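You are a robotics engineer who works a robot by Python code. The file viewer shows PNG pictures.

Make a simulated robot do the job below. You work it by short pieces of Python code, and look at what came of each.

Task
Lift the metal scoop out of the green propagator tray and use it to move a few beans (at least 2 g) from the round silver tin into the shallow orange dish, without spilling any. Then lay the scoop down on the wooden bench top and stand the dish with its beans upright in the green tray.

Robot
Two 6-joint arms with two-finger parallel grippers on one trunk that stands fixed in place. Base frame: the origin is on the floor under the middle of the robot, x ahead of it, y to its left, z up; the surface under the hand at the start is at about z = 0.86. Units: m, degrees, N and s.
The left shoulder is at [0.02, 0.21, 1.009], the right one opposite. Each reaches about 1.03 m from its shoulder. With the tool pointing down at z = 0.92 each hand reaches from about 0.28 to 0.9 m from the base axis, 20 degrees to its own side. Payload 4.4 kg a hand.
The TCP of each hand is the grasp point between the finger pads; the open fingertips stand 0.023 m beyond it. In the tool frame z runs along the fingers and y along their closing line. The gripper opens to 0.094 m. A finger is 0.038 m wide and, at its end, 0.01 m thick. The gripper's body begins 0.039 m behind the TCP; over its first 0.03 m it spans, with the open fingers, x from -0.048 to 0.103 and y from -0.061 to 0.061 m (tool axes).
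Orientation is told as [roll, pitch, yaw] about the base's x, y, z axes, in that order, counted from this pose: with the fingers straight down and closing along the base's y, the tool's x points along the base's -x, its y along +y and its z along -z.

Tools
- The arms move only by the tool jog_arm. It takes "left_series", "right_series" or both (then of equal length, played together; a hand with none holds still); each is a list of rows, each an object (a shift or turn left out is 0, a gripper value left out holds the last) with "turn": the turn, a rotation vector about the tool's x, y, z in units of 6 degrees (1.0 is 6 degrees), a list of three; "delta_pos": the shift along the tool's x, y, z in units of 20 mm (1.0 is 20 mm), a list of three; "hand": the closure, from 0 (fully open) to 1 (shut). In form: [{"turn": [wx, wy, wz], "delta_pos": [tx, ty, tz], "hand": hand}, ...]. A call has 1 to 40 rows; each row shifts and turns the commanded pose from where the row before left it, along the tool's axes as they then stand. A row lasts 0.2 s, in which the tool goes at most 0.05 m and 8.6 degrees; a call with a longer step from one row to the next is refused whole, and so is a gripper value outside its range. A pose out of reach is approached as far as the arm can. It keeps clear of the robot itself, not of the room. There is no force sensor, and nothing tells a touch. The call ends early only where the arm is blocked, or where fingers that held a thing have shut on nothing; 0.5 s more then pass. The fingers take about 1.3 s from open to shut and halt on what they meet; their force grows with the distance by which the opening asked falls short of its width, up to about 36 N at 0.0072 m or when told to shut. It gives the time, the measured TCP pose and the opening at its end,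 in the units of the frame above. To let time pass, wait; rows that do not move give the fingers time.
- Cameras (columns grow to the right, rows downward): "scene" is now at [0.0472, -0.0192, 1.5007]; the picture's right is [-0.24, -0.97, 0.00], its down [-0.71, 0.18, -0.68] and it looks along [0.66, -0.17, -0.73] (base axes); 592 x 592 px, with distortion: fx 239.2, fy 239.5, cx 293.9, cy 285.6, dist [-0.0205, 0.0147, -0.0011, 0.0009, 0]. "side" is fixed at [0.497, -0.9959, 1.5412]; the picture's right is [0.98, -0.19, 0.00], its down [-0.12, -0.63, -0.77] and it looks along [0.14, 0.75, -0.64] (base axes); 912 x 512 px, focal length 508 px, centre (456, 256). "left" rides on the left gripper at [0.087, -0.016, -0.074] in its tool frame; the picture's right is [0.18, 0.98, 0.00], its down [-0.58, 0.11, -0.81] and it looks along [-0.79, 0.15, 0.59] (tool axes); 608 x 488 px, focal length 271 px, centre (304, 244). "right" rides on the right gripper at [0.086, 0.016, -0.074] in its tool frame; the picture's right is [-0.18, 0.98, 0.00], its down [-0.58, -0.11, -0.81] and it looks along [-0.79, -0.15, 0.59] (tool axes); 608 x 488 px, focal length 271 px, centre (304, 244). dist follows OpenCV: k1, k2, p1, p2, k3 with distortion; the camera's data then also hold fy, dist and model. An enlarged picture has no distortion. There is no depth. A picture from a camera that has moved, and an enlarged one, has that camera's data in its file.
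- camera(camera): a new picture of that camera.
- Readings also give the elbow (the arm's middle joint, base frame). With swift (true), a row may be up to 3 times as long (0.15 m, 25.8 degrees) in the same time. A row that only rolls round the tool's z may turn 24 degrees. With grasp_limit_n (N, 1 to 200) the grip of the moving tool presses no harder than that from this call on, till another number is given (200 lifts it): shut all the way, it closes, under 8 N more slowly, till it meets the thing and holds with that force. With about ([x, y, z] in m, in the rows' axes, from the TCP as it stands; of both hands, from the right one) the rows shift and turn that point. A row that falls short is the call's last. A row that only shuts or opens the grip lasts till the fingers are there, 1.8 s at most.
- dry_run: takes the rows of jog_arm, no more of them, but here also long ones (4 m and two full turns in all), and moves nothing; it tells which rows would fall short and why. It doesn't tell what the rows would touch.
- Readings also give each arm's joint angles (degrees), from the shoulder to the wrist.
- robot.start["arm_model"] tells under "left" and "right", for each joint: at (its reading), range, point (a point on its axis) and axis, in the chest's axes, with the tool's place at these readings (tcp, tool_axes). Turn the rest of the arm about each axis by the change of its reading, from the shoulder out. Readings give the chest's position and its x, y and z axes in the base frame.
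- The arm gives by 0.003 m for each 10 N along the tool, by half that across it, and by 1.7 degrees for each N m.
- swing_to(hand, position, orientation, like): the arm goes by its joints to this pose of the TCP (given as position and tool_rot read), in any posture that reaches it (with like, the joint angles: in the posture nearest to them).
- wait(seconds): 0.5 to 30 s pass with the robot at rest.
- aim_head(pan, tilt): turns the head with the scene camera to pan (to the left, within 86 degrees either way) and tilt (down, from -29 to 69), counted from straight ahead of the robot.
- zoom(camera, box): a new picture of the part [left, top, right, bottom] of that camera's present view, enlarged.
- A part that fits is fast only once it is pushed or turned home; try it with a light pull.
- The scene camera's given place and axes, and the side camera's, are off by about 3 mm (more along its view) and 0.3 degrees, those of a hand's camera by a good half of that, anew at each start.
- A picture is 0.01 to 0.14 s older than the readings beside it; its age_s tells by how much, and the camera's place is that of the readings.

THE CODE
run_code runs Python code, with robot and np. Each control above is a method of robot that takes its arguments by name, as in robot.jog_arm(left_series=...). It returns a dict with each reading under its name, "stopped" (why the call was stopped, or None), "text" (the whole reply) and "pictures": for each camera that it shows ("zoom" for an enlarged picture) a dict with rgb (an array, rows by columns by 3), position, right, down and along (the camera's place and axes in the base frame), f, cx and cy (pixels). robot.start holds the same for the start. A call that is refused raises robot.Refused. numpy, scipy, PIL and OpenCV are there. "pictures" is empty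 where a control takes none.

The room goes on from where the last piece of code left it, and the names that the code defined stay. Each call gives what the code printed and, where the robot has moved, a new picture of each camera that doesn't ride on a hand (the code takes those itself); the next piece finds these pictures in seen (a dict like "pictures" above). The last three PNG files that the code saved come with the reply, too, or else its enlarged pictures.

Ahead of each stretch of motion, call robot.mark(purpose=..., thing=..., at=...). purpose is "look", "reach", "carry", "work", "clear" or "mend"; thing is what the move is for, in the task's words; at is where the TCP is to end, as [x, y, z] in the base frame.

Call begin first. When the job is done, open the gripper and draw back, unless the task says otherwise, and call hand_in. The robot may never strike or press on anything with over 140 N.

Request:
begin()

```text
The code runs in /workdir/runs/start0.
t: 0.0
left_position: [0.688, 0.1282, 1.1267]
left_tool_rot: [0.0, 0.0, -11.9]
left_grip_width: 0.094
left_joint angles: [-20.5, 38.5, 0.0, 75.4, -19.5, 74.2, 15.3]
left_elbow: [0.3226, 0.2168, 1.3689]
right_position: [0.6325, -0.3878, 1.1768]
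right_tool_rot: [0.0, -0.1, -11.9]
right_grip_width: 0.0938
right_joint angles: [-1.6, 25.0, 0.0, 78.1, -20.5, 78.1, 17.8]
right_elbow: [0.2551, -0.3418, 1.3917]
chest position: [-0.0, 0.0, 1.0081]
chest axes: [[1.0, 0.0, 0.0], [0.0, 1.0, 0.0], [0.0, 0.0, 1.0]]
head pan, tilt: [-14.0, 47.1]
at 0 s; pictures: scene, side
```

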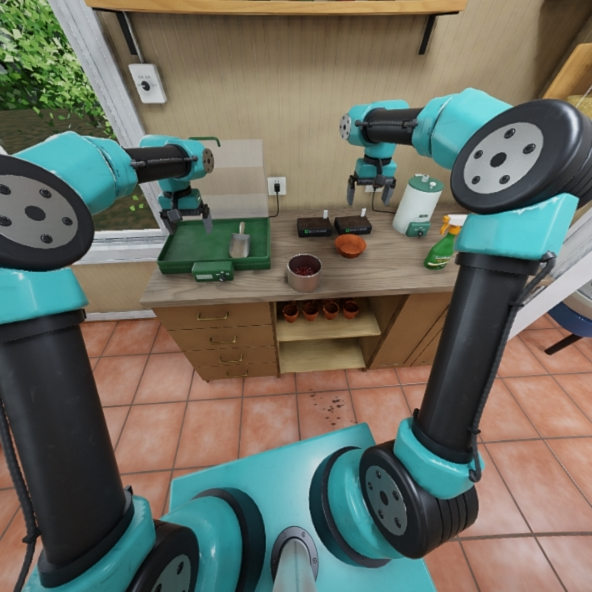

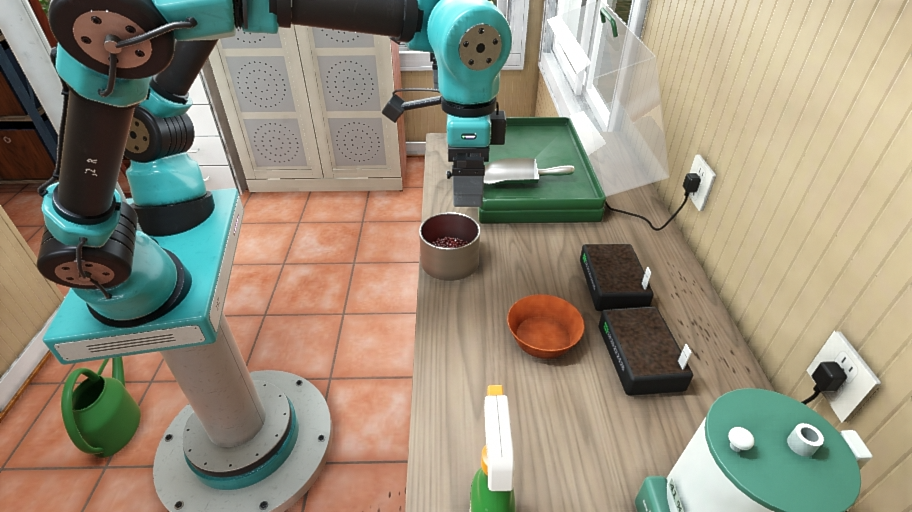

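```python
from PIL import Image
import json
print({k:v for k,v in robot.start.items() if k not in('pictures','text')})
def show(p,name):
    Image.fromarray(np.asarray(p['rgb']).astype('uint8')).save(name)
def Z(cam,box,name):
    r=robot.zoom(camera=cam,box=box); p=r['pictures']['zoom']; show(p,name); print(name,p['rgb'].shape,{k:v for k,v in p.items() if k!='rgb'}); return p
z1=Z('scene',[140,170,290,320],'z1.png')
z2=Z('scene',[270,200,380,310],'z2.png')
z3=Z('side',[400,100,680,380],'z3.png')
```

```text
{'stopped': None, 't': 0.0, 'left_position': [0.688, 0.1282, 1.1267], 'left_tool_rot': [0.0, 0.0, -11.9], 'left_grip_width': 0.094, 'left_joint angles': [-20.5, 38.5, 0.0, 75.4, -19.5, 74.2, 15.3], 'left_elbow': [0.3226, 0.2168, 1.3689], 'right_position': [0.6325, -0.3878, 1.1768], 'right_tool_rot': [0.0, -0.1, -11.9], 'right_grip_width': 0.0938, 'right_joint angles': [-1.6, 25.0, 0.0, 78.1, -20.5, 78.1, 17.8], 'right_elbow': [0.2551, -0.3418, 1.3917], 'chest position': [-0.0, 0.0, 1.0081], 'chest axes': [[1.0, 0.0, 0.0], [0.0, 1.0, 0.0], [0.0, 0.0, 1.0]], 'head pan, tilt': [-14.0, 47.1], 'arm_model': {'left': {'at': [-20.48, 38.48, 0.0, 75.45, -19.47, 74.25, 15.28], 'range': [[-129.0, 129.0], [-84.0, 118.0], [0.0, 0.0], [2.0, 147.0], [-164.0, 164.0], [-115.0, 115.0], [-172.0, 172.0]], 'point': [[0.02, 0.1484, -0.1677], [0.02, 0.2096, 0.0], [0.1018, 0.2186, 0.1136], [0.3226, 0.2202, 0.3587], [0.4397, 0.1755, 0.3637], [0.6876, 0.1277, 0.2953], [0.6876, 0.1276, 0.2253]], 'axis': [[0.0, 0.3429, 0.9394], [0.3499, 0.88, -0.3212], [0.0, 0.0, 0.0], [0.3499, 0.88, -0.3212], [-0.8563, 0.4395, 0.2713], [0.4565, 0.8897, -0.0005], [0.0, 0.0005, 1.0]], 'slides': [False, False, False, False, False, False, False], 'tcp': [0.6876, 0.1276, 0.1183], 'tool_axes': [[-0.9786, 0.2058, -0.0001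], [0.2058, 0.9786, -0.0005], [0.0, -0.0005, -1.0]]}, 'right': {'at': [-1.61, 24.98, 0.0, 78.13, -20.49, 78.13, 17.84], 'range': [[-129.0, 129.0], [-84.0, 118.0], [0.0, 0.0], [2.0, 147.0], [-164.0, 164.0], [-115.0, 115.0], [-172.0, 172.0]], 'point': [[0.02, -0.1484, -0.1677], [0.02, -0.2096, 0.0], [0.0792, -0.2517, 0.12], [0.2546, -0.3428, 0.3841], [0.3793, -0.344, 0.3976], [0.632, -0.3882, 0.3463], [0.6321, -0.3881, 0.2763]], 'axis': [[0.0, 0.3429, -0.9394], [-0.0281, 0.939, 0.3428], [0.0, 0.0, 0.0], [-0.0281, 0.939, 0.3428], [0.9735, 0.1035, -0.2038], [-0.1057, 0.9944, 0.0], [0.002, 0.0002, -1.0]], 'slides': [False, False, False, False, False, False, False], 'tcp': [0.6323, -0.3881, 0.1693], 'tool_axes': [[-0.979, 0.2041, -0.0019], [0.2041, 0.979, 0.0006], [0.002, 0.0002, -1.0]]}}}
z1.png (592, 592, 3) {'position': array([ 0.0472, -0.0192,  1.5007]), 'right': array([-0.2424, -0.9702,  0.    ]), 'down': array([-0.7108,  0.1776, -0.6807]), 'along': array([ 0.6604, -0.165 , -0.7326]), 'f': 936.3, 'cx': 607.3, 'cy': 455.2, 'age_s': 0.02}
z2.png (592, 592, 3) {'position': array([ 0.0472, -0.0192,  1.5007]), 'right': array([-0.2424, -0.9702,  0.    ]), 'down': array([-0.7108,  0.1776, -0.6807]), 'along': array([ 0.6604, -0.165 , -0.7326]), 'f': 1284.4, 'cx': 128.7, 'cy': 460.2, 'age_s': 0.02}
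z3.png (512, 912, 3) {'position': array([ 0.497 , -0.9959,  1.5412]), 'right': array([ 0.982 , -0.1889,  0.    ]), 'down': array([-0.121 , -0.6291, -0.7679]), 'along': array([ 0.145 ,  0.754 , -0.6406]), 'f': 929.3, 'cx': 302.4, 'cy': 285.3, 'age_s': 0.106}
at 0 s; pictures: z1.png, z2.png, z3.png
```

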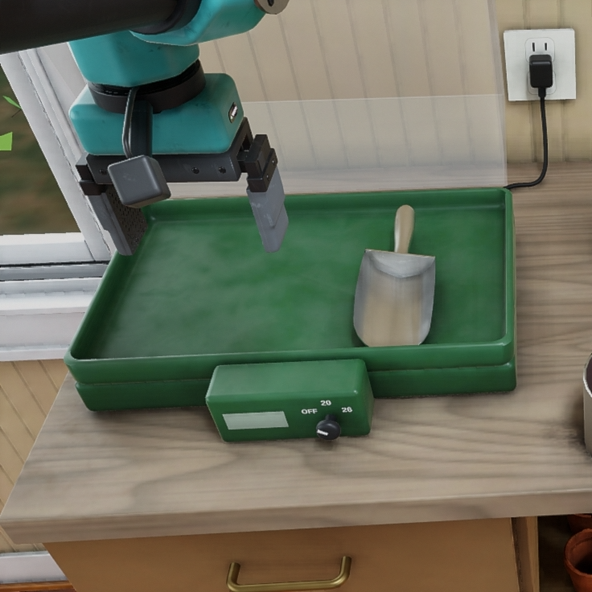

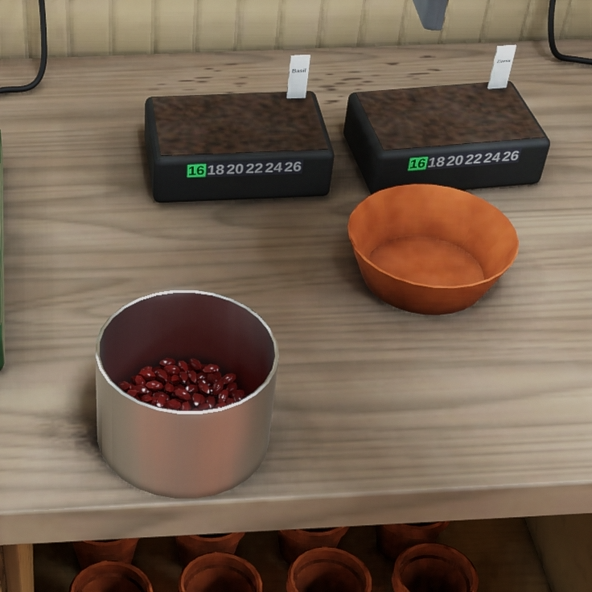

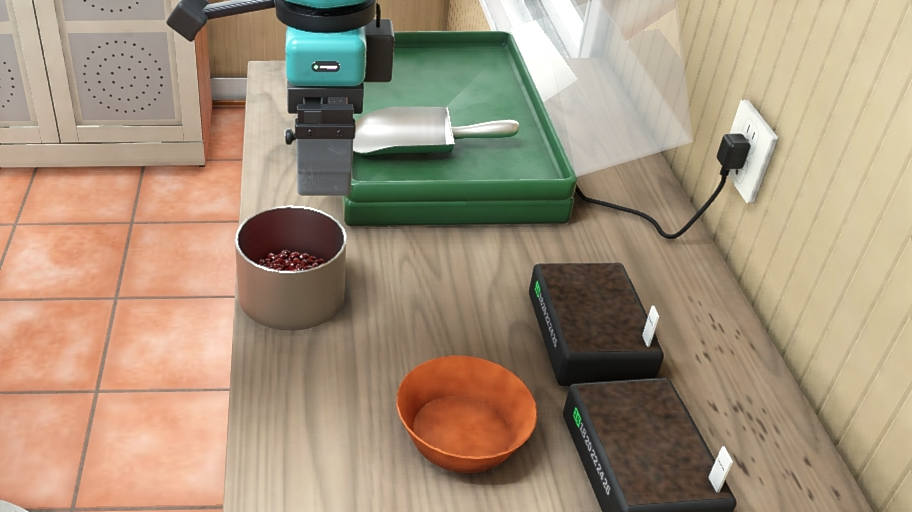

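```python
def C(cam,name):
    r=robot.camera(camera=cam); p=r['pictures'][cam]; show(p,name); print(name,p['rgb'].shape,{k:v for k,v in p.items() if k!='rgb'}); return p
l0=C('left','l0.png'); r0=C('right','r0.png')
z4=Z('side',[470,135,590,202],'z4.png')
```

```text
l0.png (488, 608, 3) {'position': array([0.6007, 0.1301, 1.2015]), 'right': array([ 0.0213,  0.9998, -0.001 ]), 'down': array([ 0.5911, -0.0118,  0.8065]), 'along': array([ 0.8064, -0.0178, -0.5912]), 'f': 270.9, 'cx': 304.0, 'cy': 244.0, 'age_s': 0.018}
r0.png (488, 608, 3) {'position': array([ 0.5504, -0.3553,  1.2541]), 'right': array([0.3798, 0.925 , 0.0013]), 'down': array([ 0.545 , -0.2249,  0.8077]), 'along': array([ 0.7474, -0.306 , -0.5896]), 'f': 270.9, 'cx': 304.0, 'cy': 244.0, 'age_s': 0.045}
z4.png (512, 912, 3) {'position': array([ 0.497 , -0.9959,  1.5412]), 'right': array([ 0.982 , -0.1889,  0.    ]), 'down': array([-0.121 , -0.6291, -0.7679]), 'along': array([ 0.145 ,  0.754 , -0.6406]), 'f': 3862.3, 'cx': -106.4, 'cy': 921.0, 'age_s': 0.106}
at 0 s; pictures: l0.png, r0.png, z4.png
```

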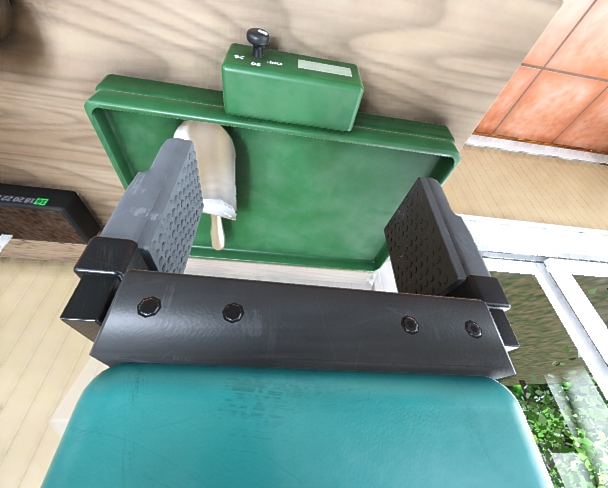

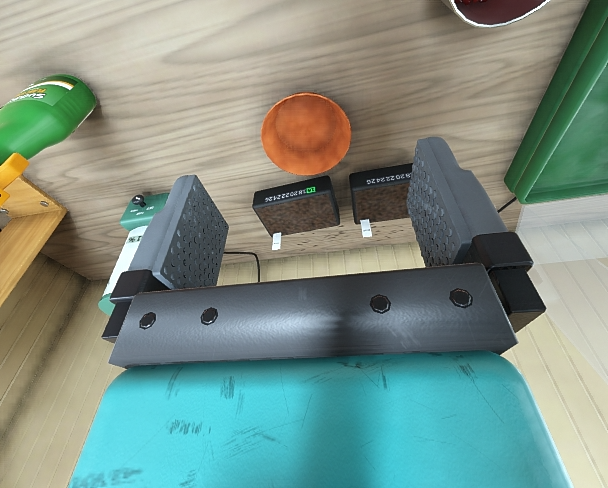

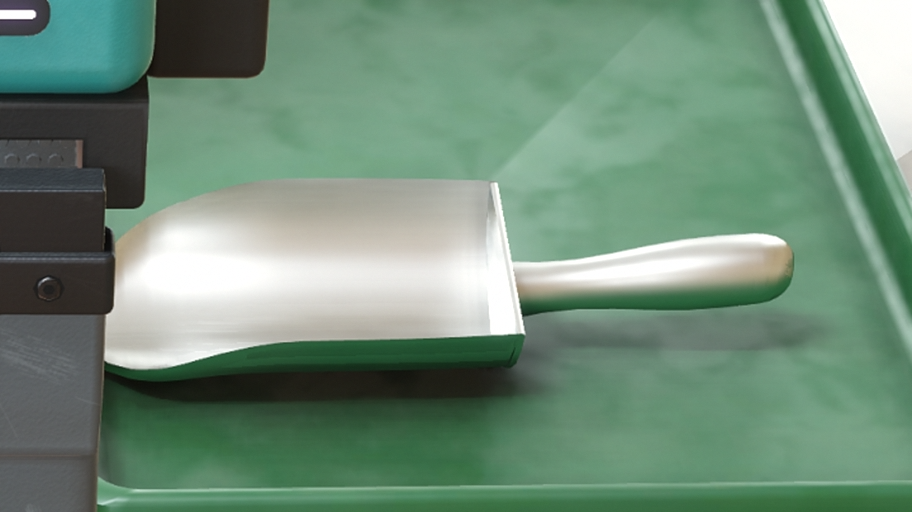

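```python
def ray(p,u,v):
    d=np.array(p['along'])+(u-p['cx'])/p['f']*np.array(p['right'])+(v-p['cy'])/p['f']*np.array(p['down'])
    return np.array(p['position']),d/np.linalg.norm(d)
def onz(p,u,v,z):
    o,d=ray(p,u,v); return o+d*(z-o[2])/d[2]
def tri(*obs):
    A=np.zeros((3,3));b=np.zeros(3);rs=[ray(*o) for o in obs]
    for o,d in rs:
        M=np.eye(3)-np.outer(d,d);A+=M;b+=M@o
    x=np.linalg.solve(A,b)
    return x,[float(np.linalg.norm(np.cross(x-o,d))) for o,d in rs]
def proj(p,X):
    X=np.atleast_2d(X)-np.array(p['position']); z=X@np.array(p['along'])
    return np.stack([p['cx']+p['f']*(X@np.array(p['right']))/z,p['cy']+p['f']*(X@np.array(p['down']))/z],1)
np.set_printoptions(precision=4,suppress=True)
z5=Z('scene',[215,215,265,265],'z5.png')
z6=Z('left',[130,110,310,260],'z6.png')
z7=Z('side',[400,200,510,290],'z7.png')
```

```text
z5.png (592, 592, 3) {'position': array([ 0.0472, -0.0192,  1.5007]), 'right': array([-0.2424, -0.9702,  0.    ]), 'down': array([-0.7108,  0.1776, -0.6807]), 'along': array([ 0.6604, -0.165 , -0.7326]), 'f': 2815.0, 'cx': 932.3, 'cy': 832.6, 'age_s': 0.02}
z6.png (488, 608, 3) {'position': array([0.6007, 0.1301, 1.2015]), 'right': array([ 0.0213,  0.9998, -0.001 ]), 'down': array([ 0.5911, -0.0118,  0.8065]), 'along': array([ 0.8064, -0.0178, -0.5912]), 'f': 881.3, 'cx': 577.3, 'cy': 435.9, 'age_s': 0.018}
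z7.png (512, 912, 3) {'position': array([ 0.497 , -0.9959,  1.5412]), 'right': array([ 0.982 , -0.1889,  0.    ]), 'down': array([-0.121 , -0.6291, -0.7679]), 'along': array([ 0.145 ,  0.754 , -0.6406]), 'f': 2891.1, 'cx': 461.7, 'cy': 318.6, 'age_s': 0.106}
at 0 s; pictures: z5.png, z6.png, z7.png
```

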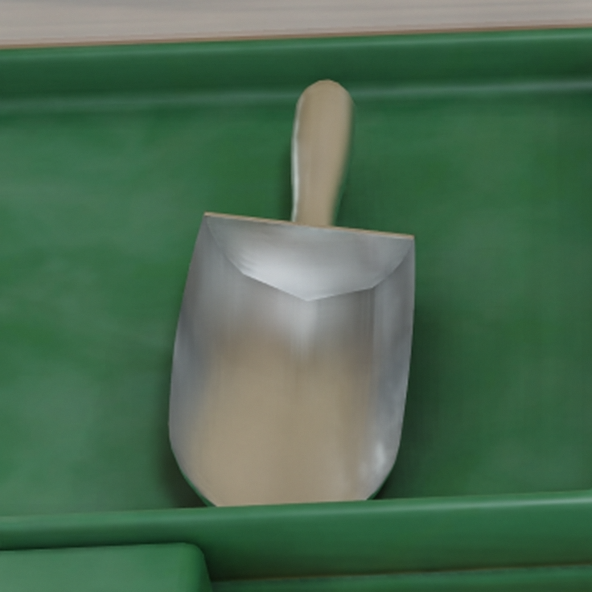

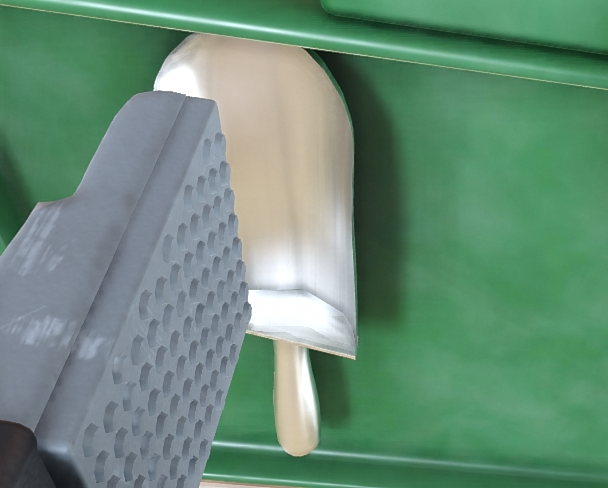

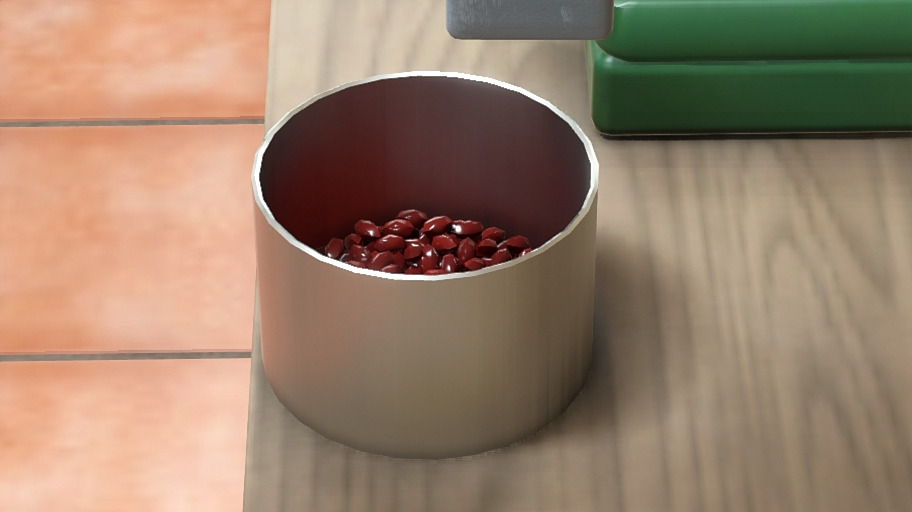

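```python
print('back left corner',tri((z5,205,213),(z4,495,182),(z6,356,358)))
print('back right corner',tri((z5,414,236),(z4,524,335)))
print('handle end',tri((z5,327,84),(z4,793,262),(z6,299,454)))
print('handle root',tri((z5,312,232),(z4,519,288)))
print('back bottom',tri((z5,308,300),(z6,303,290)))
from scipy.optimize import least_squares
def fitcircle(obs,x0):
    def res(x):
        r=[]
        for p,pts in obs:
            for u,v in pts:
                X=onz(p,u,v,x[2]); r.append(np.hypot(X[0]-x[0],X[1]-x[1])-x[3])
        return r
    s=least_squares(res,x0); return s.x,np.array(res(s.x))
print('tin',fitcircle([(z7,[(253,175),(598,175),(430,72),(425,279),(300,249),(553,247),(300,103),(545,101)]),(z2,[(96,353),(278,351),(185,291),(190,413),(125,393),(250,397)])],[.6,-.2,.95,.06]))
print('dish',fitcircle([(z3,[(397,400),(537,411),(460,355),(475,457)]),(z2,[(348,228),(518,241),(425,184),(440,287)]),(r0,[(261,133),(351,133),(306,93),(306,175)])],[.7,-.4,.9,.06]))
# tin base
for uv in [(428,457),(300,425),(560,418)]: print(onz(z7,*uv,.86))
for uv in [(186,498),(120,474),(250,474)]: print(onz(z2,*uv,.86))
print('tray front right top',tri((z1,510,345),(z3,350,180)))
print('tray back right top',tri((z1,508,190),(z3,573,179)))
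print('tray front right bottom',tri((z1,514,390),(z3,346,224)))
```

```text
back left corner (array([0.8868, 0.0261, 0.9452]), [0.0011375168661823646, 0.0018330314691267285, 0.0026636286122414614])
back right corner (array([ 0.8742, -0.0426,  0.9314]), [0.0005855478843698293, 0.0005855478843700733])
handle end (array([ 0.9683, -0.0227,  0.9373]), [0.00024091884037027525, 0.003298445973032982, 0.0034627218736165556])
handle root (array([ 0.8846, -0.0094,  0.9293]), [0.00260544464022647, 0.0026054446402261067])
back bottom (array([ 0.8877, -0.0033,  0.9039]), [0.001129885728209477, 0.0011298857282095814])
tin (array([ 0.6371, -0.2073,  0.9403,  0.0591]), array([ 0.0016, -0.0006, -0.0005,  0.0011,  0.0024,  0.0011,  0.0016,
       -0.0013,  0.0016, -0.0021,  0.0005, -0.0016, -0.0014, -0.0026]))
dish (array([ 0.762 , -0.4382,  0.8995,  0.0646]), array([ 0.0017, -0.001 , -0.0007,  0.0006,  0.0007, -0.0015,  0.0001,
       -0.0005,  0.0004, -0.0003, -0.0006,  0.0013]))
[ 0.6255 -0.2657  0.86  ]
[ 0.5842 -0.2408  0.86  ]
[ 0.6749 -0.2545  0.86  ]
[ 0.5824 -0.1921  0.86  ]
[ 0.6139 -0.1547  0.86  ]
[ 0.5926 -0.2398  0.86  ]
tray front right top (array([ 0.727 , -0.0936,  0.9267]), [0.0021652749047338885, 0.0021652749047339393])
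tray back right top (array([ 0.9915, -0.1388,  0.9265]), [0.00014222697759784967, 0.00014222697759779074])
tray front right bottom (array([ 0.7258, -0.0942,  0.8659]), [0.001048151600020193, 0.0010481516000201997])
at 0 s; pictures: none, as the robot has not moved
```

```python
from scipy.spatial.transform import Rotation as Rot
AM=robot.start['arm_model']; CH=np.array([0,0,1.0081])
R0=np.diag([-1.,1,-1])
def rpy2R(r): return Rot.from_euler('xyz',r,degrees=True).as_matrix()@R0
def R2rpy(R): return Rot.from_matrix(R@R0.T).as_euler('xyz',degrees=True)
def fk(h,q,pts=False):
    m=AM[h]; R=np.eye(3); t=np.zeros(3); P=[];A=[]
    for i in range(7):
        p=np.array(m['point'][i]); P.append(R@p+t+CH)
        a=np.array(m['axis'][i]); A.append(R@a)
        if i==2: continue
        a=a/np.linalg.norm(a)
        Ri=Rot.from_rotvec(a*np.radians(q[i]-m['at'][i])).as_matrix()
        t=t+R@(p-Ri@p); R=R@Ri
    T=R@np.array(m['tcp'])+t+CH; RT=R@np.array(m['tool_axes']).T
    return (T,RT,np.array(P),np.array(A)) if pts else (T,RT)
IDX=[0,1,3,4,5,6]
def ik(h,p,R,q0,lim=True):
    rg=np.array(AM[h]['range'])[IDX]
    def full(x): q=np.zeros(7); q[IDX]=x; return q
    def res(x):
        T,RT=fk(h,full(x)); return np.r_[(T-p)*1000,Rot.from_matrix(RT@R.T).as_rotvec()*200]
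    x0=np.array(q0,float)[IDX]
    if lim: s=least_squares(res,np.clip(x0,rg[:,0]+.01,rg[:,1]-.01),bounds=(rg[:,0],rg[:,1]))
    else: s=least_squares(res,x0)
    return full(s.x),np.linalg.norm(s.fun)
def toolR(az,lean):
    # fingers lean from straight down toward azimuth az; camera on the far/upper side
    a=np.radians(az);l=np.radians(lean); h=np.array([np.cos(a),np.sin(a),0]);u=np.array([0,0,1.])
    z=h*np.sin(l)-u*np.cos(l); x=h*np.cos(l)+u*np.sin(l); return np.stack([x,np.cross(z,x),z],1)
np.set_printoptions(precision=4,suppress=True,linewidth=160)
for h in ['left','right']:
  for gx in [0.922,0.934]:
    for lean in [25,30,35,40]:
        q,e=ik(h,np.array([gx,-0.017,0.937]),toolR(-9,lean),[0,60,0,30,-20,50,-165],lim=False)
        print(h,gx,lean,q.round(1),round(e,1))
z8=Z('side',[370,60,540,220],'z8.png')
z9=Z('scene',[335,140,415,220],'z9.png')
z10=Z('scene',[282,250,328,296],'z10.png')
```

```text
left 0.922 25 [ -20.    84.3    0.    16.3  -25.5   61.  -164.9] 8.6
left 0.922 30 [ -19.8   79.9    0.    27.2  -28.7   51.8 -160.7] 0.0
left 0.922 35 [ -19.5   74.4    0.    41.8  -36.2   39.3 -152.3] 0.0
left 0.922 40 [ -18.8   71.3    0.    51.4  -47.    29.8 -141.4] 0.0
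left 0.934 25 [ -19.7   84.4    0.    16.4  -25.9   59.1 -164.8] 17.5
left 0.934 30 [ -19.6   84.6    0.    16.6  -27.1   55.8 -164.1] 6.4
left 0.934 35 [ -19.4   78.9    0.    31.2  -32.3   44.4 -157.6] 0.0
left 0.934 40 [ -18.8   74.3    0.    44.1  -42.    33.  -147.3] 0.0
right 0.922 25 [ -19.    83.9    0.    17.6  -33.1   63.3 -145.5] 5.6
right 0.922 30 [ -18.9   77.9    0.    33.   -39.9   52.8 -137.3] 0.0
right 0.922 35 [ -18.6   73.5    0.    45.2  -49.8   43.6 -126.8] 0.0
right 0.922 40 [ -17.9   71.     0.    53.7  -62.1   37.2 -114.8] 0.0
right 0.934 25 [ -18.8   84.     0.    17.7  -33.6   61.4 -145.4] 14.4
right 0.934 30 [ -18.8   84.4    0.    18.2  -36.6   58.6 -143.4] 3.9
right 0.934 35 [ -18.5   77.5    0.    35.8  -45.8   47.2 -132.5] 0.0
right 0.934 40 [ -17.9   73.8    0.    46.9  -57.8   39.2 -120.2] 0.0
z8.png (512, 912, 3) {'position': array([ 0.497 , -0.9959,  1.5412]), 'right': array([ 0.982 , -0.1889,  0.    ]), 'down': array([-0.121 , -0.6291, -0.7679]), 'along': array([ 0.145 ,  0.754 , -0.6406]), 'f': 1626.2, 'cx': 459.2, 'cy': 627.2, 'age_s': 0.106}
z9.png (592, 592, 3) {'position': array([ 0.0472, -0.0192,  1.5007]), 'right': array([-0.2424, -0.9702,  0.    ]), 'down': array([-0.7108,  0.1776, -0.6807]), 'along': array([ 0.6604, -0.165 , -0.7326]), 'f': 1759.4, 'cx': -302.3, 'cy': 1073.8, 'age_s': 0.02}
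z10.png (592, 592, 3) {'position': array([ 0.0472, -0.0192,  1.5007]), 'right': array([-0.2424, -0.9702,  0.    ]), 'down': array([-0.7108,  0.1776, -0.6807]), 'along': array([ 0.6604, -0.165 , -0.7326]), 'f': 3076.5, 'cx': 153.1, 'cy': 457.7, 'age_s': 0.02}
at 0 s; pictures: z8.png, z9.png, z10.png
```

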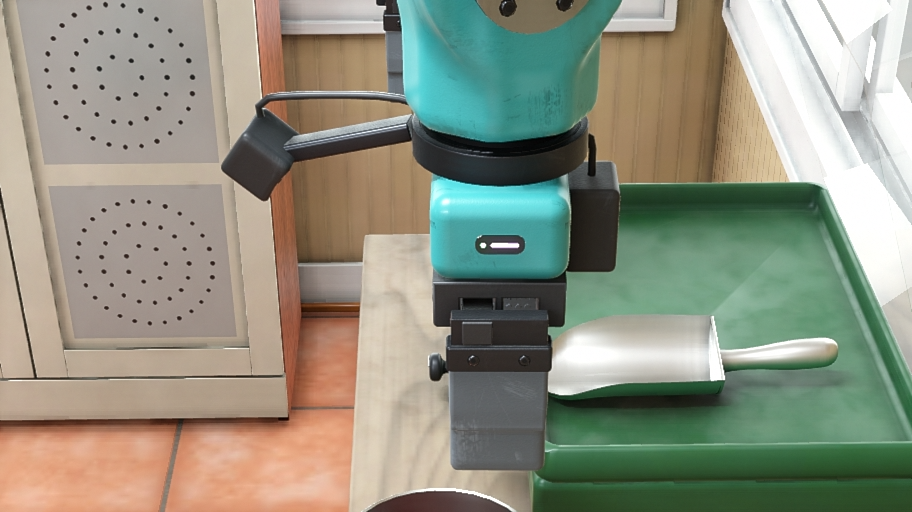

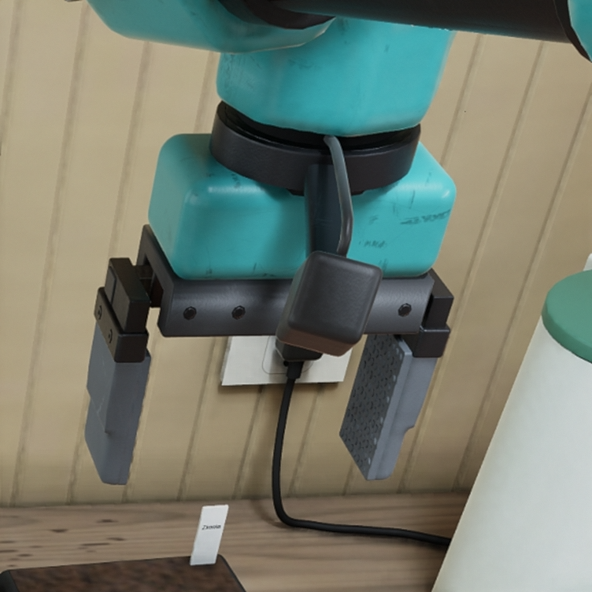

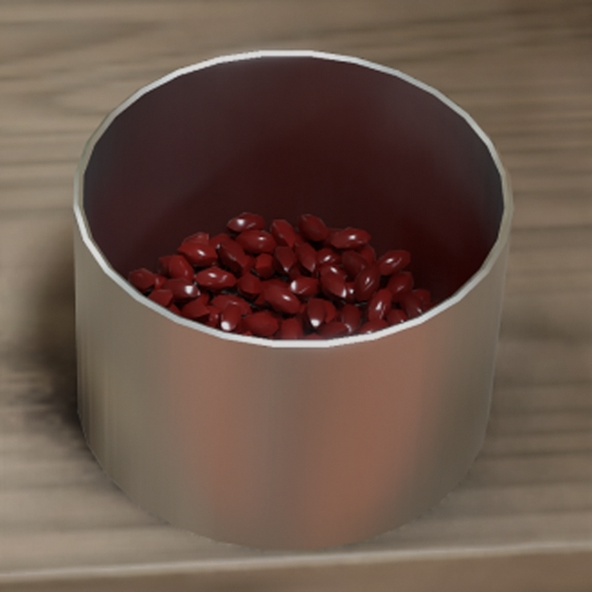

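```python
def pose(r,h): return np.array(r[h+'_position']),rpy2R(r[h+'_tool_rot'])
pR,RR=pose(robot.start,'right'); pL,RL=pose(robot.start,'left')
for t in [(.019,-.057,.023),(-.019,-.057,.023)]: print('z8',t,proj(z8,pR+RR@t))
for t in [(.019,.057,.023),(.019,.047,.023),(.019,-.047,.023),(.019,-.057,.023),(-.019,-.047,.023)]: print('z9',t,proj(z9,pR+RR@t),'z1',proj(z1,pL+RL@t),'r0',proj(r0,pR+RR@t),'l0',proj(l0,pL+RL@t))
def oncyl(p,u,v,c,r):
    o,d=ray(p,u,v); a=d[:2]@d[:2]; b=2*d[:2]@(o[:2]-c); cc=(o[:2]-c)@(o[:2]-c)-r*r
    t=(-b+np.sqrt(b*b-4*a*cc))/2/a; return o+t*d
c=np.array([.637,-.207])
for uv in [(246,221),(313,226),(350,238),(394,262),(195,243),(143,279)]: print(oncyl(z10,*uv,c,.053))
for uv in [(412,216),(367,228),(467,227),(514,243),(334,247)]: print(oncyl(z7,*uv,c,.053))
# gripper outline in its x-z plane
def onplane(p,u,v,P0,n):
    o,d=ray(p,u,v); return o+d*((P0-o)@n)/(d@n)
for nm,uv,y in [('box lo',(616,271),-.016),('box hi',(620,192),-.016),('rail lo',(565,326),-.048),('body lo',(568,275),-.047),('ring',(588,140),0),('wrist',(600,60),0),('cam',(220,165),.016),('cam lo',(265,200),.002)]:
    print(nm,RR.T@(onplane(z8,*uv,pR+RR[:,1]*y,RR[:,1])-pR))
z11=Z('right',[420,0,608,150],'z11.png')
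z12=Z('right',[230,80,430,260],'z12.png')
z13=Z('side',[490,230,710,410],'z13.png')
```

```text
z8 (0.019, -0.057, 0.023) [[454.9795 472.0546]]
z8 (-0.019, -0.057, 0.023) [[545.5337 472.8317]]
z9 (0.019, 0.057, 0.023) [[106.0243 485.1676]] z1 [[115.6867 256.1077]] r0 [[439.5909 127.3792]] l0 [[436.679  172.7622]]
z9 (0.019, 0.047, 0.023) [[131.451  484.6876]] z1 [[129.7204 255.805 ]] r0 [[413.2381 131.6269]] l0 [[416.1722 169.3927]]
z9 (0.019, -0.047, 0.023) [[369.5512 480.1923]] z1 [[261.125  252.9711]] r0 [[196.1482 166.6187]] l0 [[195.3055 133.1023]]
z9 (0.019, -0.057, 0.023) [[394.7845 479.7159]] z1 [[275.05   252.6707]] r0 [[175.8753 169.8864]] l0 [[168.3347 128.6708]]
z9 (-0.019, -0.047, 0.023) [[341.8595 433.0805]] z1 [[271.9617 223.3868]] r0 [[229.7085 221.1843]] l0 [[205.3306 201.4713]]
[ 0.69   -0.2081  0.8829]
[ 0.6859 -0.2276  0.8803]
[ 0.6804 -0.2374  0.8781]
[ 0.6704 -0.2482  0.8751]
[ 0.6878 -0.192   0.8797]
[ 0.6784 -0.1739  0.878 ]
[ 0.64   -0.1541  0.8789]
[ 0.6226 -0.156   0.8772]
[ 0.6599 -0.1592  0.8747]
[ 0.6755 -0.1706  0.8735]
[ 0.6092 -0.1619  0.8748]
box lo [-0.0465 -0.016  -0.0491]
box hi [-0.046  -0.016  -0.0836]
rail lo [-0.0249 -0.048  -0.0415]
body lo [-0.0252 -0.047  -0.0634]
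ring [-0.0333  0.     -0.0982]
wrist [-0.0364  0.     -0.1304]
cam [ 0.1176  0.016  -0.0797]
cam lo [ 0.0981  0.002  -0.0709]
z11.png (488, 608, 3) {'position': array([ 0.5504, -0.3553,  1.2541]), 'right': array([0.3798, 0.925 , 0.0013]), 'down': array([ 0.545 , -0.2249,  0.8077]), 'along': array([ 0.7474, -0.306 , -0.5896]), 'f': 876.1, 'cx': -375.1, 'cy': 789.1, 'age_s': 0.045}
z12.png (488, 608, 3) {'position': array([ 0.5504, -0.3553,  1.2541]), 'right': array([0.3798, 0.925 , 0.0013]), 'down': array([ 0.545 , -0.2249,  0.8077]), 'along': array([ 0.7474, -0.306 , -0.5896]), 'f': 734.5, 'cx': 233.5, 'cy': 444.6, 'age_s': 0.045}
z13.png (512, 912, 3) {'position': array([ 0.497 , -0.9959,  1.5412]), 'right': array([ 0.982 , -0.1889,  0.    ]), 'down': array([-0.121 , -0.6291, -0.7679]), 'along': array([ 0.145 ,  0.754 , -0.6406]), 'f': 1445.5, 'cx': 46.4, 'cy': 74.0, 'age_s': 0.106}
at 0 s; pictures: z11.png, z12.png, z13.png
```

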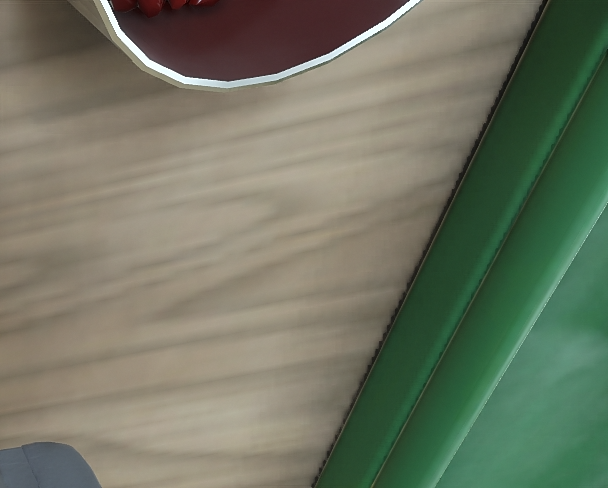

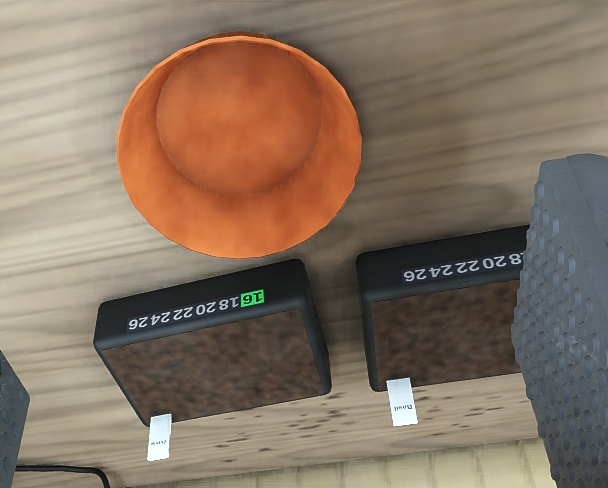

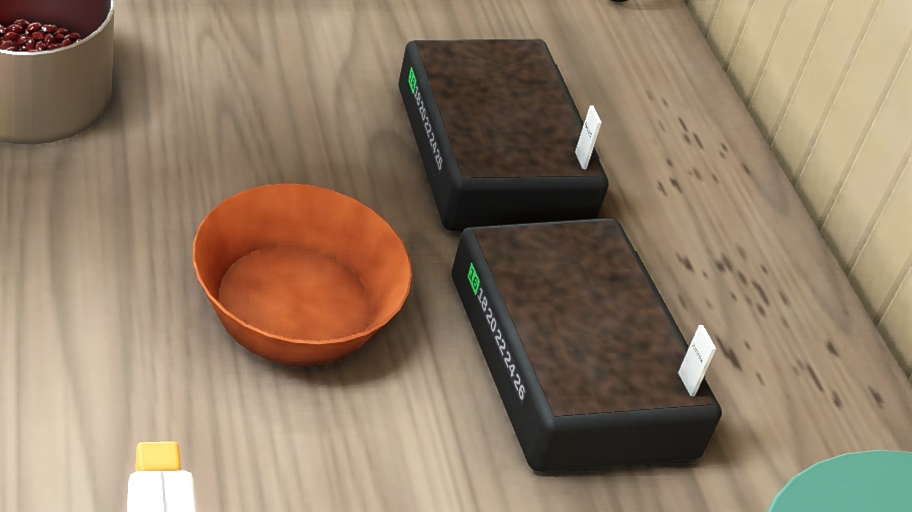

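```python
from scipy.ndimage import map_coordinates, gaussian_filter
import cv2
def circ(c,z,r,n=72,a0=0,a1=360):
    a=np.radians(np.linspace(a0,a1,n,endpoint=False)); return np.stack([c[0]+r*np.cos(a),c[1]+r*np.sin(a),np.full(n,z)],1)
def rimpts(p,c,z,r,dr=.007,thr=150):
    g=gaussian_filter(np.asarray(p['rgb']).astype(float)[:,:,2],.8); out=[]
    A=proj(p,circ(c,z,r-dr));B=proj(p,circ(c,z,r+dr))
    for a,b in zip(A,B):
        t=np.linspace(0,1,120)[:,None]; L=a+(b-a)*t
        if L.min()<0 or L[:,0].max()>g.shape[1]-1 or L[:,1].max()>g.shape[0]-1: continue
        v=map_coordinates(g,[L[:,1],L[:,0]],order=1)
        if v.max()<thr: continue
        w=np.clip(v-(v.max()-25),0,None); out.append((L*w[:,None]).sum(0)/w.sum()+.5)
    return np.array(out)
def draw(p,name,sets,scale=1):
    im=np.ascontiguousarray(np.asarray(p['rgb']).astype('uint8').copy())
    if scale!=1: im=cv2.resize(im,None,fx=scale,fy=scale,interpolation=cv2.INTER_CUBIC)
    cols=[(0,255,0),(255,0,255),(0,128,255),(255,255,0),(255,0,0)]
    for i,s in enumerate(sets):
        for u,v in s:
            if abs(u)<5000 and abs(v)<5000: cv2.circle(im,(int(u*scale),int(v*scale)),1,cols[i%5],-1)
    Image.fromarray(im).save(name)
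rp={'z7':rimpts(z7,c,.9403,.059,thr=200),'z10':rimpts(z10,c,.9403,.059,thr=150),'z11':rimpts(z11,c,.9403,.059,thr=200)}
print({k:len(v) for k,v in rp.items()})
z14=Z('left',[200,10,380,150],'z14.png'); z15=Z('scene',[185,245,245,295],'z15.png'); z16=Z('left',[70,60,250,200],'z16.png')
```

```text
{'z7': 51, 'z10': 54, 'z11': 14}
z14.png (488, 608, 3) {'position': array([0.6007, 0.1301, 1.2015]), 'right': array([ 0.0213,  0.9998, -0.001 ]), 'down': array([ 0.5911, -0.0118,  0.8065]), 'along': array([ 0.8064, -0.0178, -0.5912]), 'f': 915.1, 'cx': 351.3, 'cy': 798.0, 'age_s': 0.018}
z15.png (592, 592, 3) {'position': array([ 0.0472, -0.0192,  1.5007]), 'right': array([-0.2424, -0.9702,  0.    ]), 'down': array([-0.7108,  0.1776, -0.6807]), 'along': array([ 0.6604, -0.165 , -0.7326]), 'f': 2342.5, 'cx': 1071.4, 'cy': 448.6, 'age_s': 0.02}
z16.png (488, 608, 3) {'position': array([0.6007, 0.1301, 1.2015]), 'right': array([ 0.0213,  0.9998, -0.001 ]), 'down': array([ 0.5911, -0.0118,  0.8065]), 'along': array([ 0.8064, -0.0178, -0.5912]), 'f': 915.1, 'cx': 790.4, 'cy': 629.1, 'age_s': 0.018}
at 0 s; pictures: z14.png, z15.png, z16.png
```

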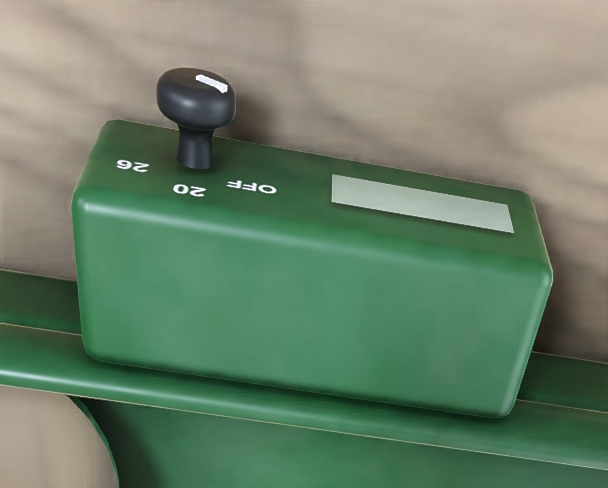

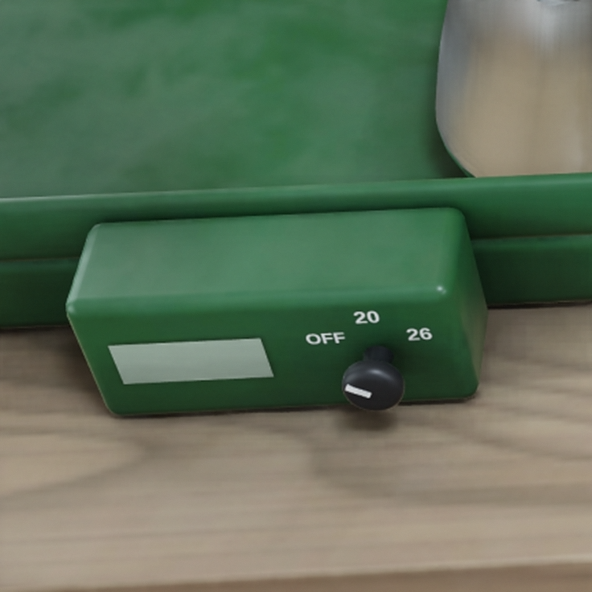

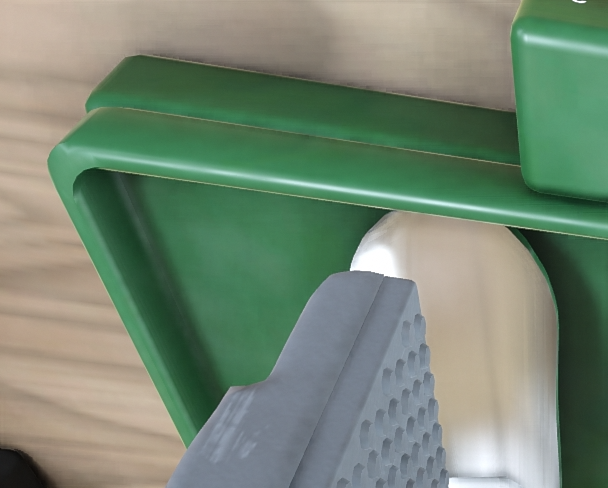

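```python
for p in [z1,z2,z5,z9,z10,z15]: p['cam']='scene'
for p in [z3,z4,z7,z8,z13]: p['cam']='side'
for p in [l0,z6,z14,z16]: p['cam']='left'
for p in [r0,z11,z12]: p['cam']='right'
CAMS=['scene','side','left','right']
def corr(p,D):
    d=D[p['cam']]; M=np.stack([p['right'],p['down'],p['along']],1)
    M2=M@Rot.from_rotvec(d[3:]).as_matrix(); q=dict(p); q['position']=np.array(p['position'])+M@d[:3]
    q['right'],q['down'],q['along']=M2.T; return q
feats=[[(z2,417,163),(z13,474,278),(z12,252,298)],[(z2,196,171),(z13,412,80)],
[(z2,291,55),(z13,593,106),(z12,415,424)],[(z2,310,55),(z13,599,121),(z12,393,426)],
[(z2,497,45),(z13,701,326),(z12,169,459)],[(z2,516,45),(z13,713,348),(z12,148,461)],
[(z5,205,213),(z4,495,182),(z6,356,358)],[(z5,414,236),(z4,524,335)],
[(z15,366,317),(z14,189,190)],[(z15,419,334),(z14,132,166)],[(z15,108,345),(z14,514,233)],[(z15,260,338),(z14,332,202)],[(z15,273,376),(z14,333,175)],[(z15,123,383),(z14,507,205)],
[(z5,308,300),(z6,303,290)]]
known=[(z8,497.5,469.5,pR+RR@[0,-.057,.023]),(z9,116,484,pR+RR@[.019,.052,.023]),(z9,379,479,pR+RR@[.019,-.052,.023]),(z9,340,433,pR+RR@[-.019,-.047,.023]),(z1,124,255,pL+RL@[.019,.052,.023]),(z1,271,251,pL+RL@[.019,-.052,.023])]
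tinobs=[(z7,rp['z7']),(z10,rp['z10']),(z11,rp['z11'])]
dishobs=[(z13,[(193,255),(411,272),(292,183),(315,343)]),(z2,[(348,228),(518,241),(425,184),(440,287)]),(z12,[(117,152),(361,142),(240,36),(242,258)])]
def cres(p,pts,x):
    pts=np.array(pts,float); d=np.array(p['along'])+np.outer((pts[:,0]-p['cx'])/p['f'],p['right'])+np.outer((pts[:,1]-p['cy'])/p['f'],p['down'])
    o=np.array(p['position']); X=o+d*((x[2]-o[2])/d[:,2])[:,None]; return np.hypot(X[:,0]-x[0],X[:,1]-x[1])-x[3]
SIG={'scene':[.003,.003,.005]+[.0052]*3,'side':[.003,.003,.005]+[.0052]*3,'left':[.002,.002,.003]+[.0035]*3,'right':[.002,.002,.003]+[.0035]*3}
def unpack(x): return {k:x[6*i:6*i+6] for i,k in enumerate(CAMS)},x[24:28],x[28:32],x[32:].reshape(-1,3)
def perr(p,u,v,X):
    return (proj(p,X)[0]-[u,v])*((X-p['position'])@p['along'])/p['f']
def bres(x):
    D,tin,dish,F=unpack(x); r=[D[k]/SIG[k] for k in CAMS]
    for f,X in zip(feats,F):
        for p,u,v in f: r.append(perr(corr(p,D),u,v,X)/.0007)
    for p,u,v,X in known: r.append(perr(corr(p,D),u,v,X)/.001)
    for p,pts in tinobs: r.append(cres(corr(p,D),pts,tin)/.0015)
    for p,pts in dishobs: r.append(cres(corr(p,D),pts,dish)/.001)
    return np.concatenate(r)
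x0=np.r_[np.zeros(24),.637,-.207,.94,.059,.762,-.438,.9,.065,np.concatenate([tri(*f)[0] for f in feats])]
s=least_squares(bres,x0,loss='soft_l1'); D,tin,dish,F=unpack(s.x)
print(D);print('tin',tin,'dish',dish);print(F);print(np.sqrt(np.mean(s.fun**2)),np.abs(s.fun).max())
K=lambda p:corr(p,D)
print('handle end',tri((K(z5),325,90),(K(z4),793,262),(K(z6),299,450)))
# bench height from the tin's base outline
for zb in [.855,.86,.865]:
    print(zb,cres(K(z7),[(428,457),(300,422),(560,414)],[tin[0],tin[1],zb,0]),cres(K(z10),[(290,547),(140,500)],[tin[0],tin[1],zb,0]))
draw(z7,'a.png',[proj(K(z7),circ(tin,tin[2],tin[3])),proj(K(z7),circ(tin,.86,tin[3]+.001))])
draw(z10,'b.png',[proj(K(z10),circ(tin,tin[2],tin[3])),proj(K(z10),circ(tin,.86,tin[3]+.001))])
```

```text
{'scene': array([-0.0012,  0.0021, -0.0033,  0.0008,  0.0014,  0.0006]), 'side': array([ 0.0003, -0.0001,  0.0031, -0.0001,  0.0021,  0.0013]), 'left': array([-0.0006, -0.0025,  0.0007,  0.0018, -0.0004,  0.0002]), 'right': array([-0.0003, -0.0018,  0.0015,  0.0016,  0.0015, -0.0014])}
tin [ 0.6386 -0.206   0.9384  0.0586] dish [ 0.7619 -0.4385  0.8986  0.0646]
[[ 0.8604 -0.4684  0.8926]
 [ 0.8941 -0.288   0.8927]
 [ 0.9643 -0.3898  0.9442]
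 [ 0.9602 -0.4045  0.9448]
 [ 0.9372 -0.5641  0.9441]
 [ 0.9343 -0.5799  0.944 ]
 [ 0.8882  0.026   0.9429]
 [ 0.8769 -0.0421  0.9296]
 [ 0.7045  0.0815  0.9093]
 [ 0.7016  0.0646  0.8994]
 [ 0.7206  0.1749  0.9017]
 [ 0.7114  0.1211  0.9013]
 [ 0.7114  0.1212  0.8816]
 [ 0.7205  0.175   0.8822]
 [ 0.8823 -0.0025  0.906 ]]
0.3083784792144744 1.282492711285507
handle end (array([ 0.9692, -0.0225,  0.9338]), [0.0010250545300197313, 0.0005159812714383198, 0.0008148097292918514])
0.855 [0.0553 0.058  0.0577] [0.0552 0.056 ]
0.86 [0.0607 0.0614 0.0608] [0.0596 0.0591]
0.865 [0.0662 0.0651 0.0643] [0.064  0.0624]
at 0 s; pictures: a.png, b.png
```

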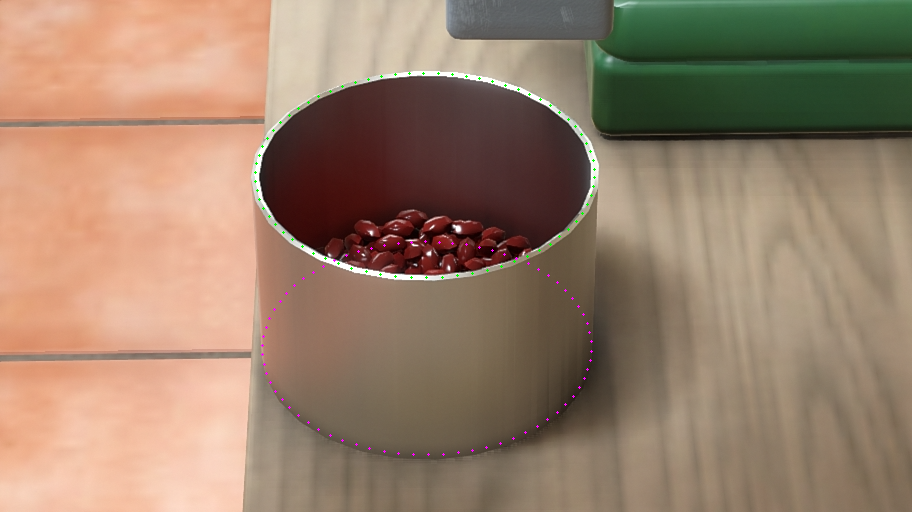

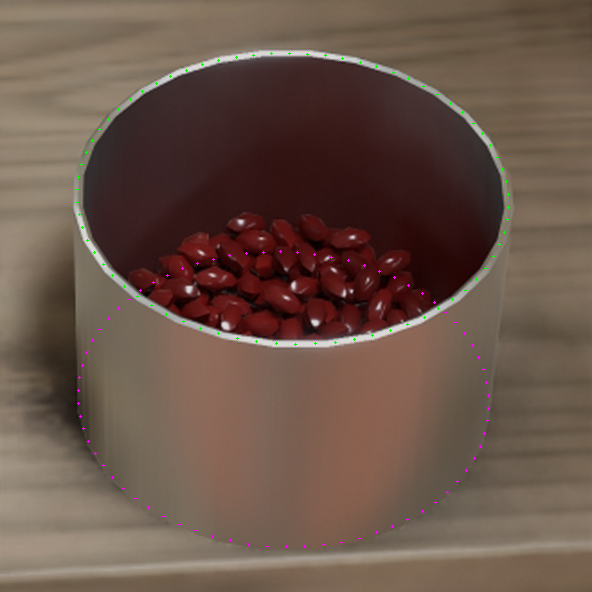

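```python
ZB=0.8588
Bc=(F[6]+F[7])/2; hd=np.array([np.cos(np.radians(-9.4)),np.sin(np.radians(-9.4)),0]); hn=np.array([-hd[1],hd[0],0])
for u,v0,v1 in [(530,262,313),(580,259,309),(630,248,309),(680,240,309),(730,235,307),(765,234,303)]:
    X=onplane(K(z4),u,(v0+v1)/2,Bc+hn*.001,hn); dep=(X-z4['position'])@z4['along']; print('s',round((X-Bc)@hd,4),X,'dia',round((v1-v0)*dep/z4['f'],4))
for (u0,u1,v) in [(292,334,220),(292,346,170),(294,353,120)]:
    X=onz(K(z5),(u0+u1)/2,v,.932); print(X,(X-Bc)@hd,(X-Bc)@hn,(u1-u0)*((X-z5['position'])@z5['along'])/z5['f'])
for (u0,u1,v) in [(274,308,355),(274,316,390),(276,320,425)]:
    X=onz(K(z6),(u0+u1)/2,v,.932); print(X,(X-Bc)@hd,(X-Bc)@hn)
cur={'right':(pR.copy(),RR.copy())}; last=robot.start
def rows_for(poses,hands=None,start=None):
    p,R=start if start is not None else cur['right']; rows=[]
    for i,(p2,R2) in enumerate(poses):
        d=R.T@(p2-p)/.02; w=np.degrees(Rot.from_matrix(R.T@R2).as_rotvec())/6
        row={'turn':[float(x) for x in w],'delta_pos':[float(x) for x in d]}
        if hands is not None and hands[i] is not None: row['hand']=float(hands[i])
        rows.append(row); p,R=p2,R2
    return rows
def stats(rows): return len(rows),round(max(np.linalg.norm(r['delta_pos']) for r in rows)*.02,4),round(max(np.linalg.norm(r['turn']) for r in rows)*6,2)
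def report(r):
    p,R=pose(r,'right'); print('t',r['t'],'stopped',r['stopped'],'pos',p,'rot',r['right_tool_rot'],'w',r['right_grip_width'],'q',r['right_joint angles'],'err',p-cur['right'][0],np.degrees(Rot.from_matrix(R@cur['right'][1].T).as_rotvec()).round(2))
def go(poses,hands=None,**kw):
    global last
    rows=rows_for(poses,hands); print(stats(rows))
    r=robot.jog_arm(right_series=rows,**kw); last=r; cur['right']=(poses[-1][0].copy(),poses[-1][1].copy()); report(r); return r
def ease(n,a=.2):
    # trapezoid speed profile, n samples in (0,1]
    t=(np.arange(n)+.5)/n; v=np.minimum(1,np.minimum(t,1-t)/a); s=np.cumsum(v); return s/s[-1]
LEAN=37.
G=Bc+hd*.056+hn*.0005; G[2]=.937; RG=toolR(-9.4,LEAN)
PRE=G-RG[:,2]*.045+[0,0,.015]
def reach(s):
    yaw=-11.9+182.5*s; R=Rot.from_rotvec(-hn*np.radians(LEAN*s)).as_matrix()@rpy2R([0,0,yaw])
    P1=np.array([.72,-.20,1.17]); p=(1-s)**2*pR+2*s*(1-s)*P1+s*s*PRE
    return p,R
print(np.abs(reach(1)[1]-RG).max())
camT=RR.T@(r0['position']-pR); camM=RR.T@np.stack([r0['right'],r0['down'],r0['along']],1)
def handcam(p,R):
    M=R@camM; return dict(position=p+R@camT,right=M[:,0],down=M[:,1],along=M[:,2],f=270.9,cx=304,cy=244)
q=np.array(robot.start['right_joint angles'])
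for s_ in np.linspace(0,1,11):
    p,R=reach(s_); q,e=ik('right',p,R,q); print(round(s_,1),p,q.round(0),round(e,1),proj(handcam(p,R),[[tin[0],tin[1],.88],[tin[0],tin[1],.94]]).round(0).ravel())
print(ik('right',G,RG,q))
path=[reach(s_) for s_ in ease(30)]+[(G,RG)]
print(robot.dry_run(right_series=rows_for(path))['text'])
```

```text
s 0.0078 [ 0.8904 -0.0083  0.9249] dia 0.0158
s 0.0232 [ 0.9056 -0.0108  0.9258] dia 0.0155
s 0.0385 [ 0.9207 -0.0133  0.9275] dia 0.0189
s 0.0538 [ 0.9358 -0.0158  0.9287] dia 0.0213
s 0.0692 [ 0.951  -0.0183  0.9297] dia 0.0223
s 0.08 [ 0.9616 -0.0201  0.9304] dia 0.0213
[ 0.8914 -0.0092  0.932 ] 0.008902463845118036 0.00029829274444751077 0.014509333064315101
[ 0.9214 -0.0142  0.932 ] 0.03930815530120997 0.00022146378431874862 0.019050675931612734
[ 0.9528 -0.019   0.932 ] 0.07107259636806842 0.0006817183665848947 0.021265800134126656
[ 0.8979 -0.0075  0.932 ] 0.015059827033867063 0.003039986943760557
[ 0.9229 -0.0127  0.932 ] 0.04055740486356244 0.001990512400183912
[ 0.9505 -0.0189  0.932 ] 0.06883488301133628 0.0003313634156533254
1.1102230246251565e-16
0.0 [ 0.6325 -0.3878  1.1768] [ -2.  25.   0.  78. -20.  78.  18.] 0.0 [496. -79. 529. -71.]
0.1 [ 0.651  -0.3502  1.1737] [ -5.  26.   0.  79. -22.  74.   4.] 0.0 [458. -42. 480. -22.]
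0.2 [ 0.6716 -0.3127  1.1671] [ -8.  28.   0.  80. -24.  69. -10.] 0.0 [442. -36. 456.  -9.]
0.3 [ 0.6943 -0.2751  1.1569] [-11.  30.   0.  81. -26.  64. -24.] 0.0 [449. -48. 459. -17.]
0.4 [ 0.7191 -0.2376  1.1433] [-13.  33.   0.  80. -29.  60. -38.] 0.0 [485. -61. 494. -31.]
0.5 [ 0.7459 -0.2     1.1262] [-15.  36.   0.  79. -32.  55. -51.] 0.0 [549. -54. 565. -29.]
0.6 [ 0.7748 -0.1625  1.1055] [-16.  41.   0.  78. -37.  51. -64.] 0.0 [623.  -6. 658.  15.]
0.7 [ 0.8058 -0.1249  1.0814] [-18.  46.   0.  74. -41.  48. -78.] 0.0 [675.  88. 736. 114.]
0.8 [ 0.8388 -0.0874  1.0538] [-19.  52.   0.  70. -46.  45. -91.] 0.0 [684. 204. 764. 246.]
0.9 [ 0.874  -0.0498  1.0226] [ -20.   59.    0.   62.  -50.   44. -106.] 0.0 [656. 317. 740. 377.]
1.0 [ 0.9112 -0.0123  0.9879] [ -20.   69.    0.   50.  -52.   44. -123.] 0.0 [605. 414. 684. 489.]
(array([ -18.4021,   77.3189,    0.    ,   37.3183,  -49.02  ,   45.1134, -129.3569]), np.float64(5.207154324407871e-13))
every row is in reach
at 0 s; pictures: scene, side
```

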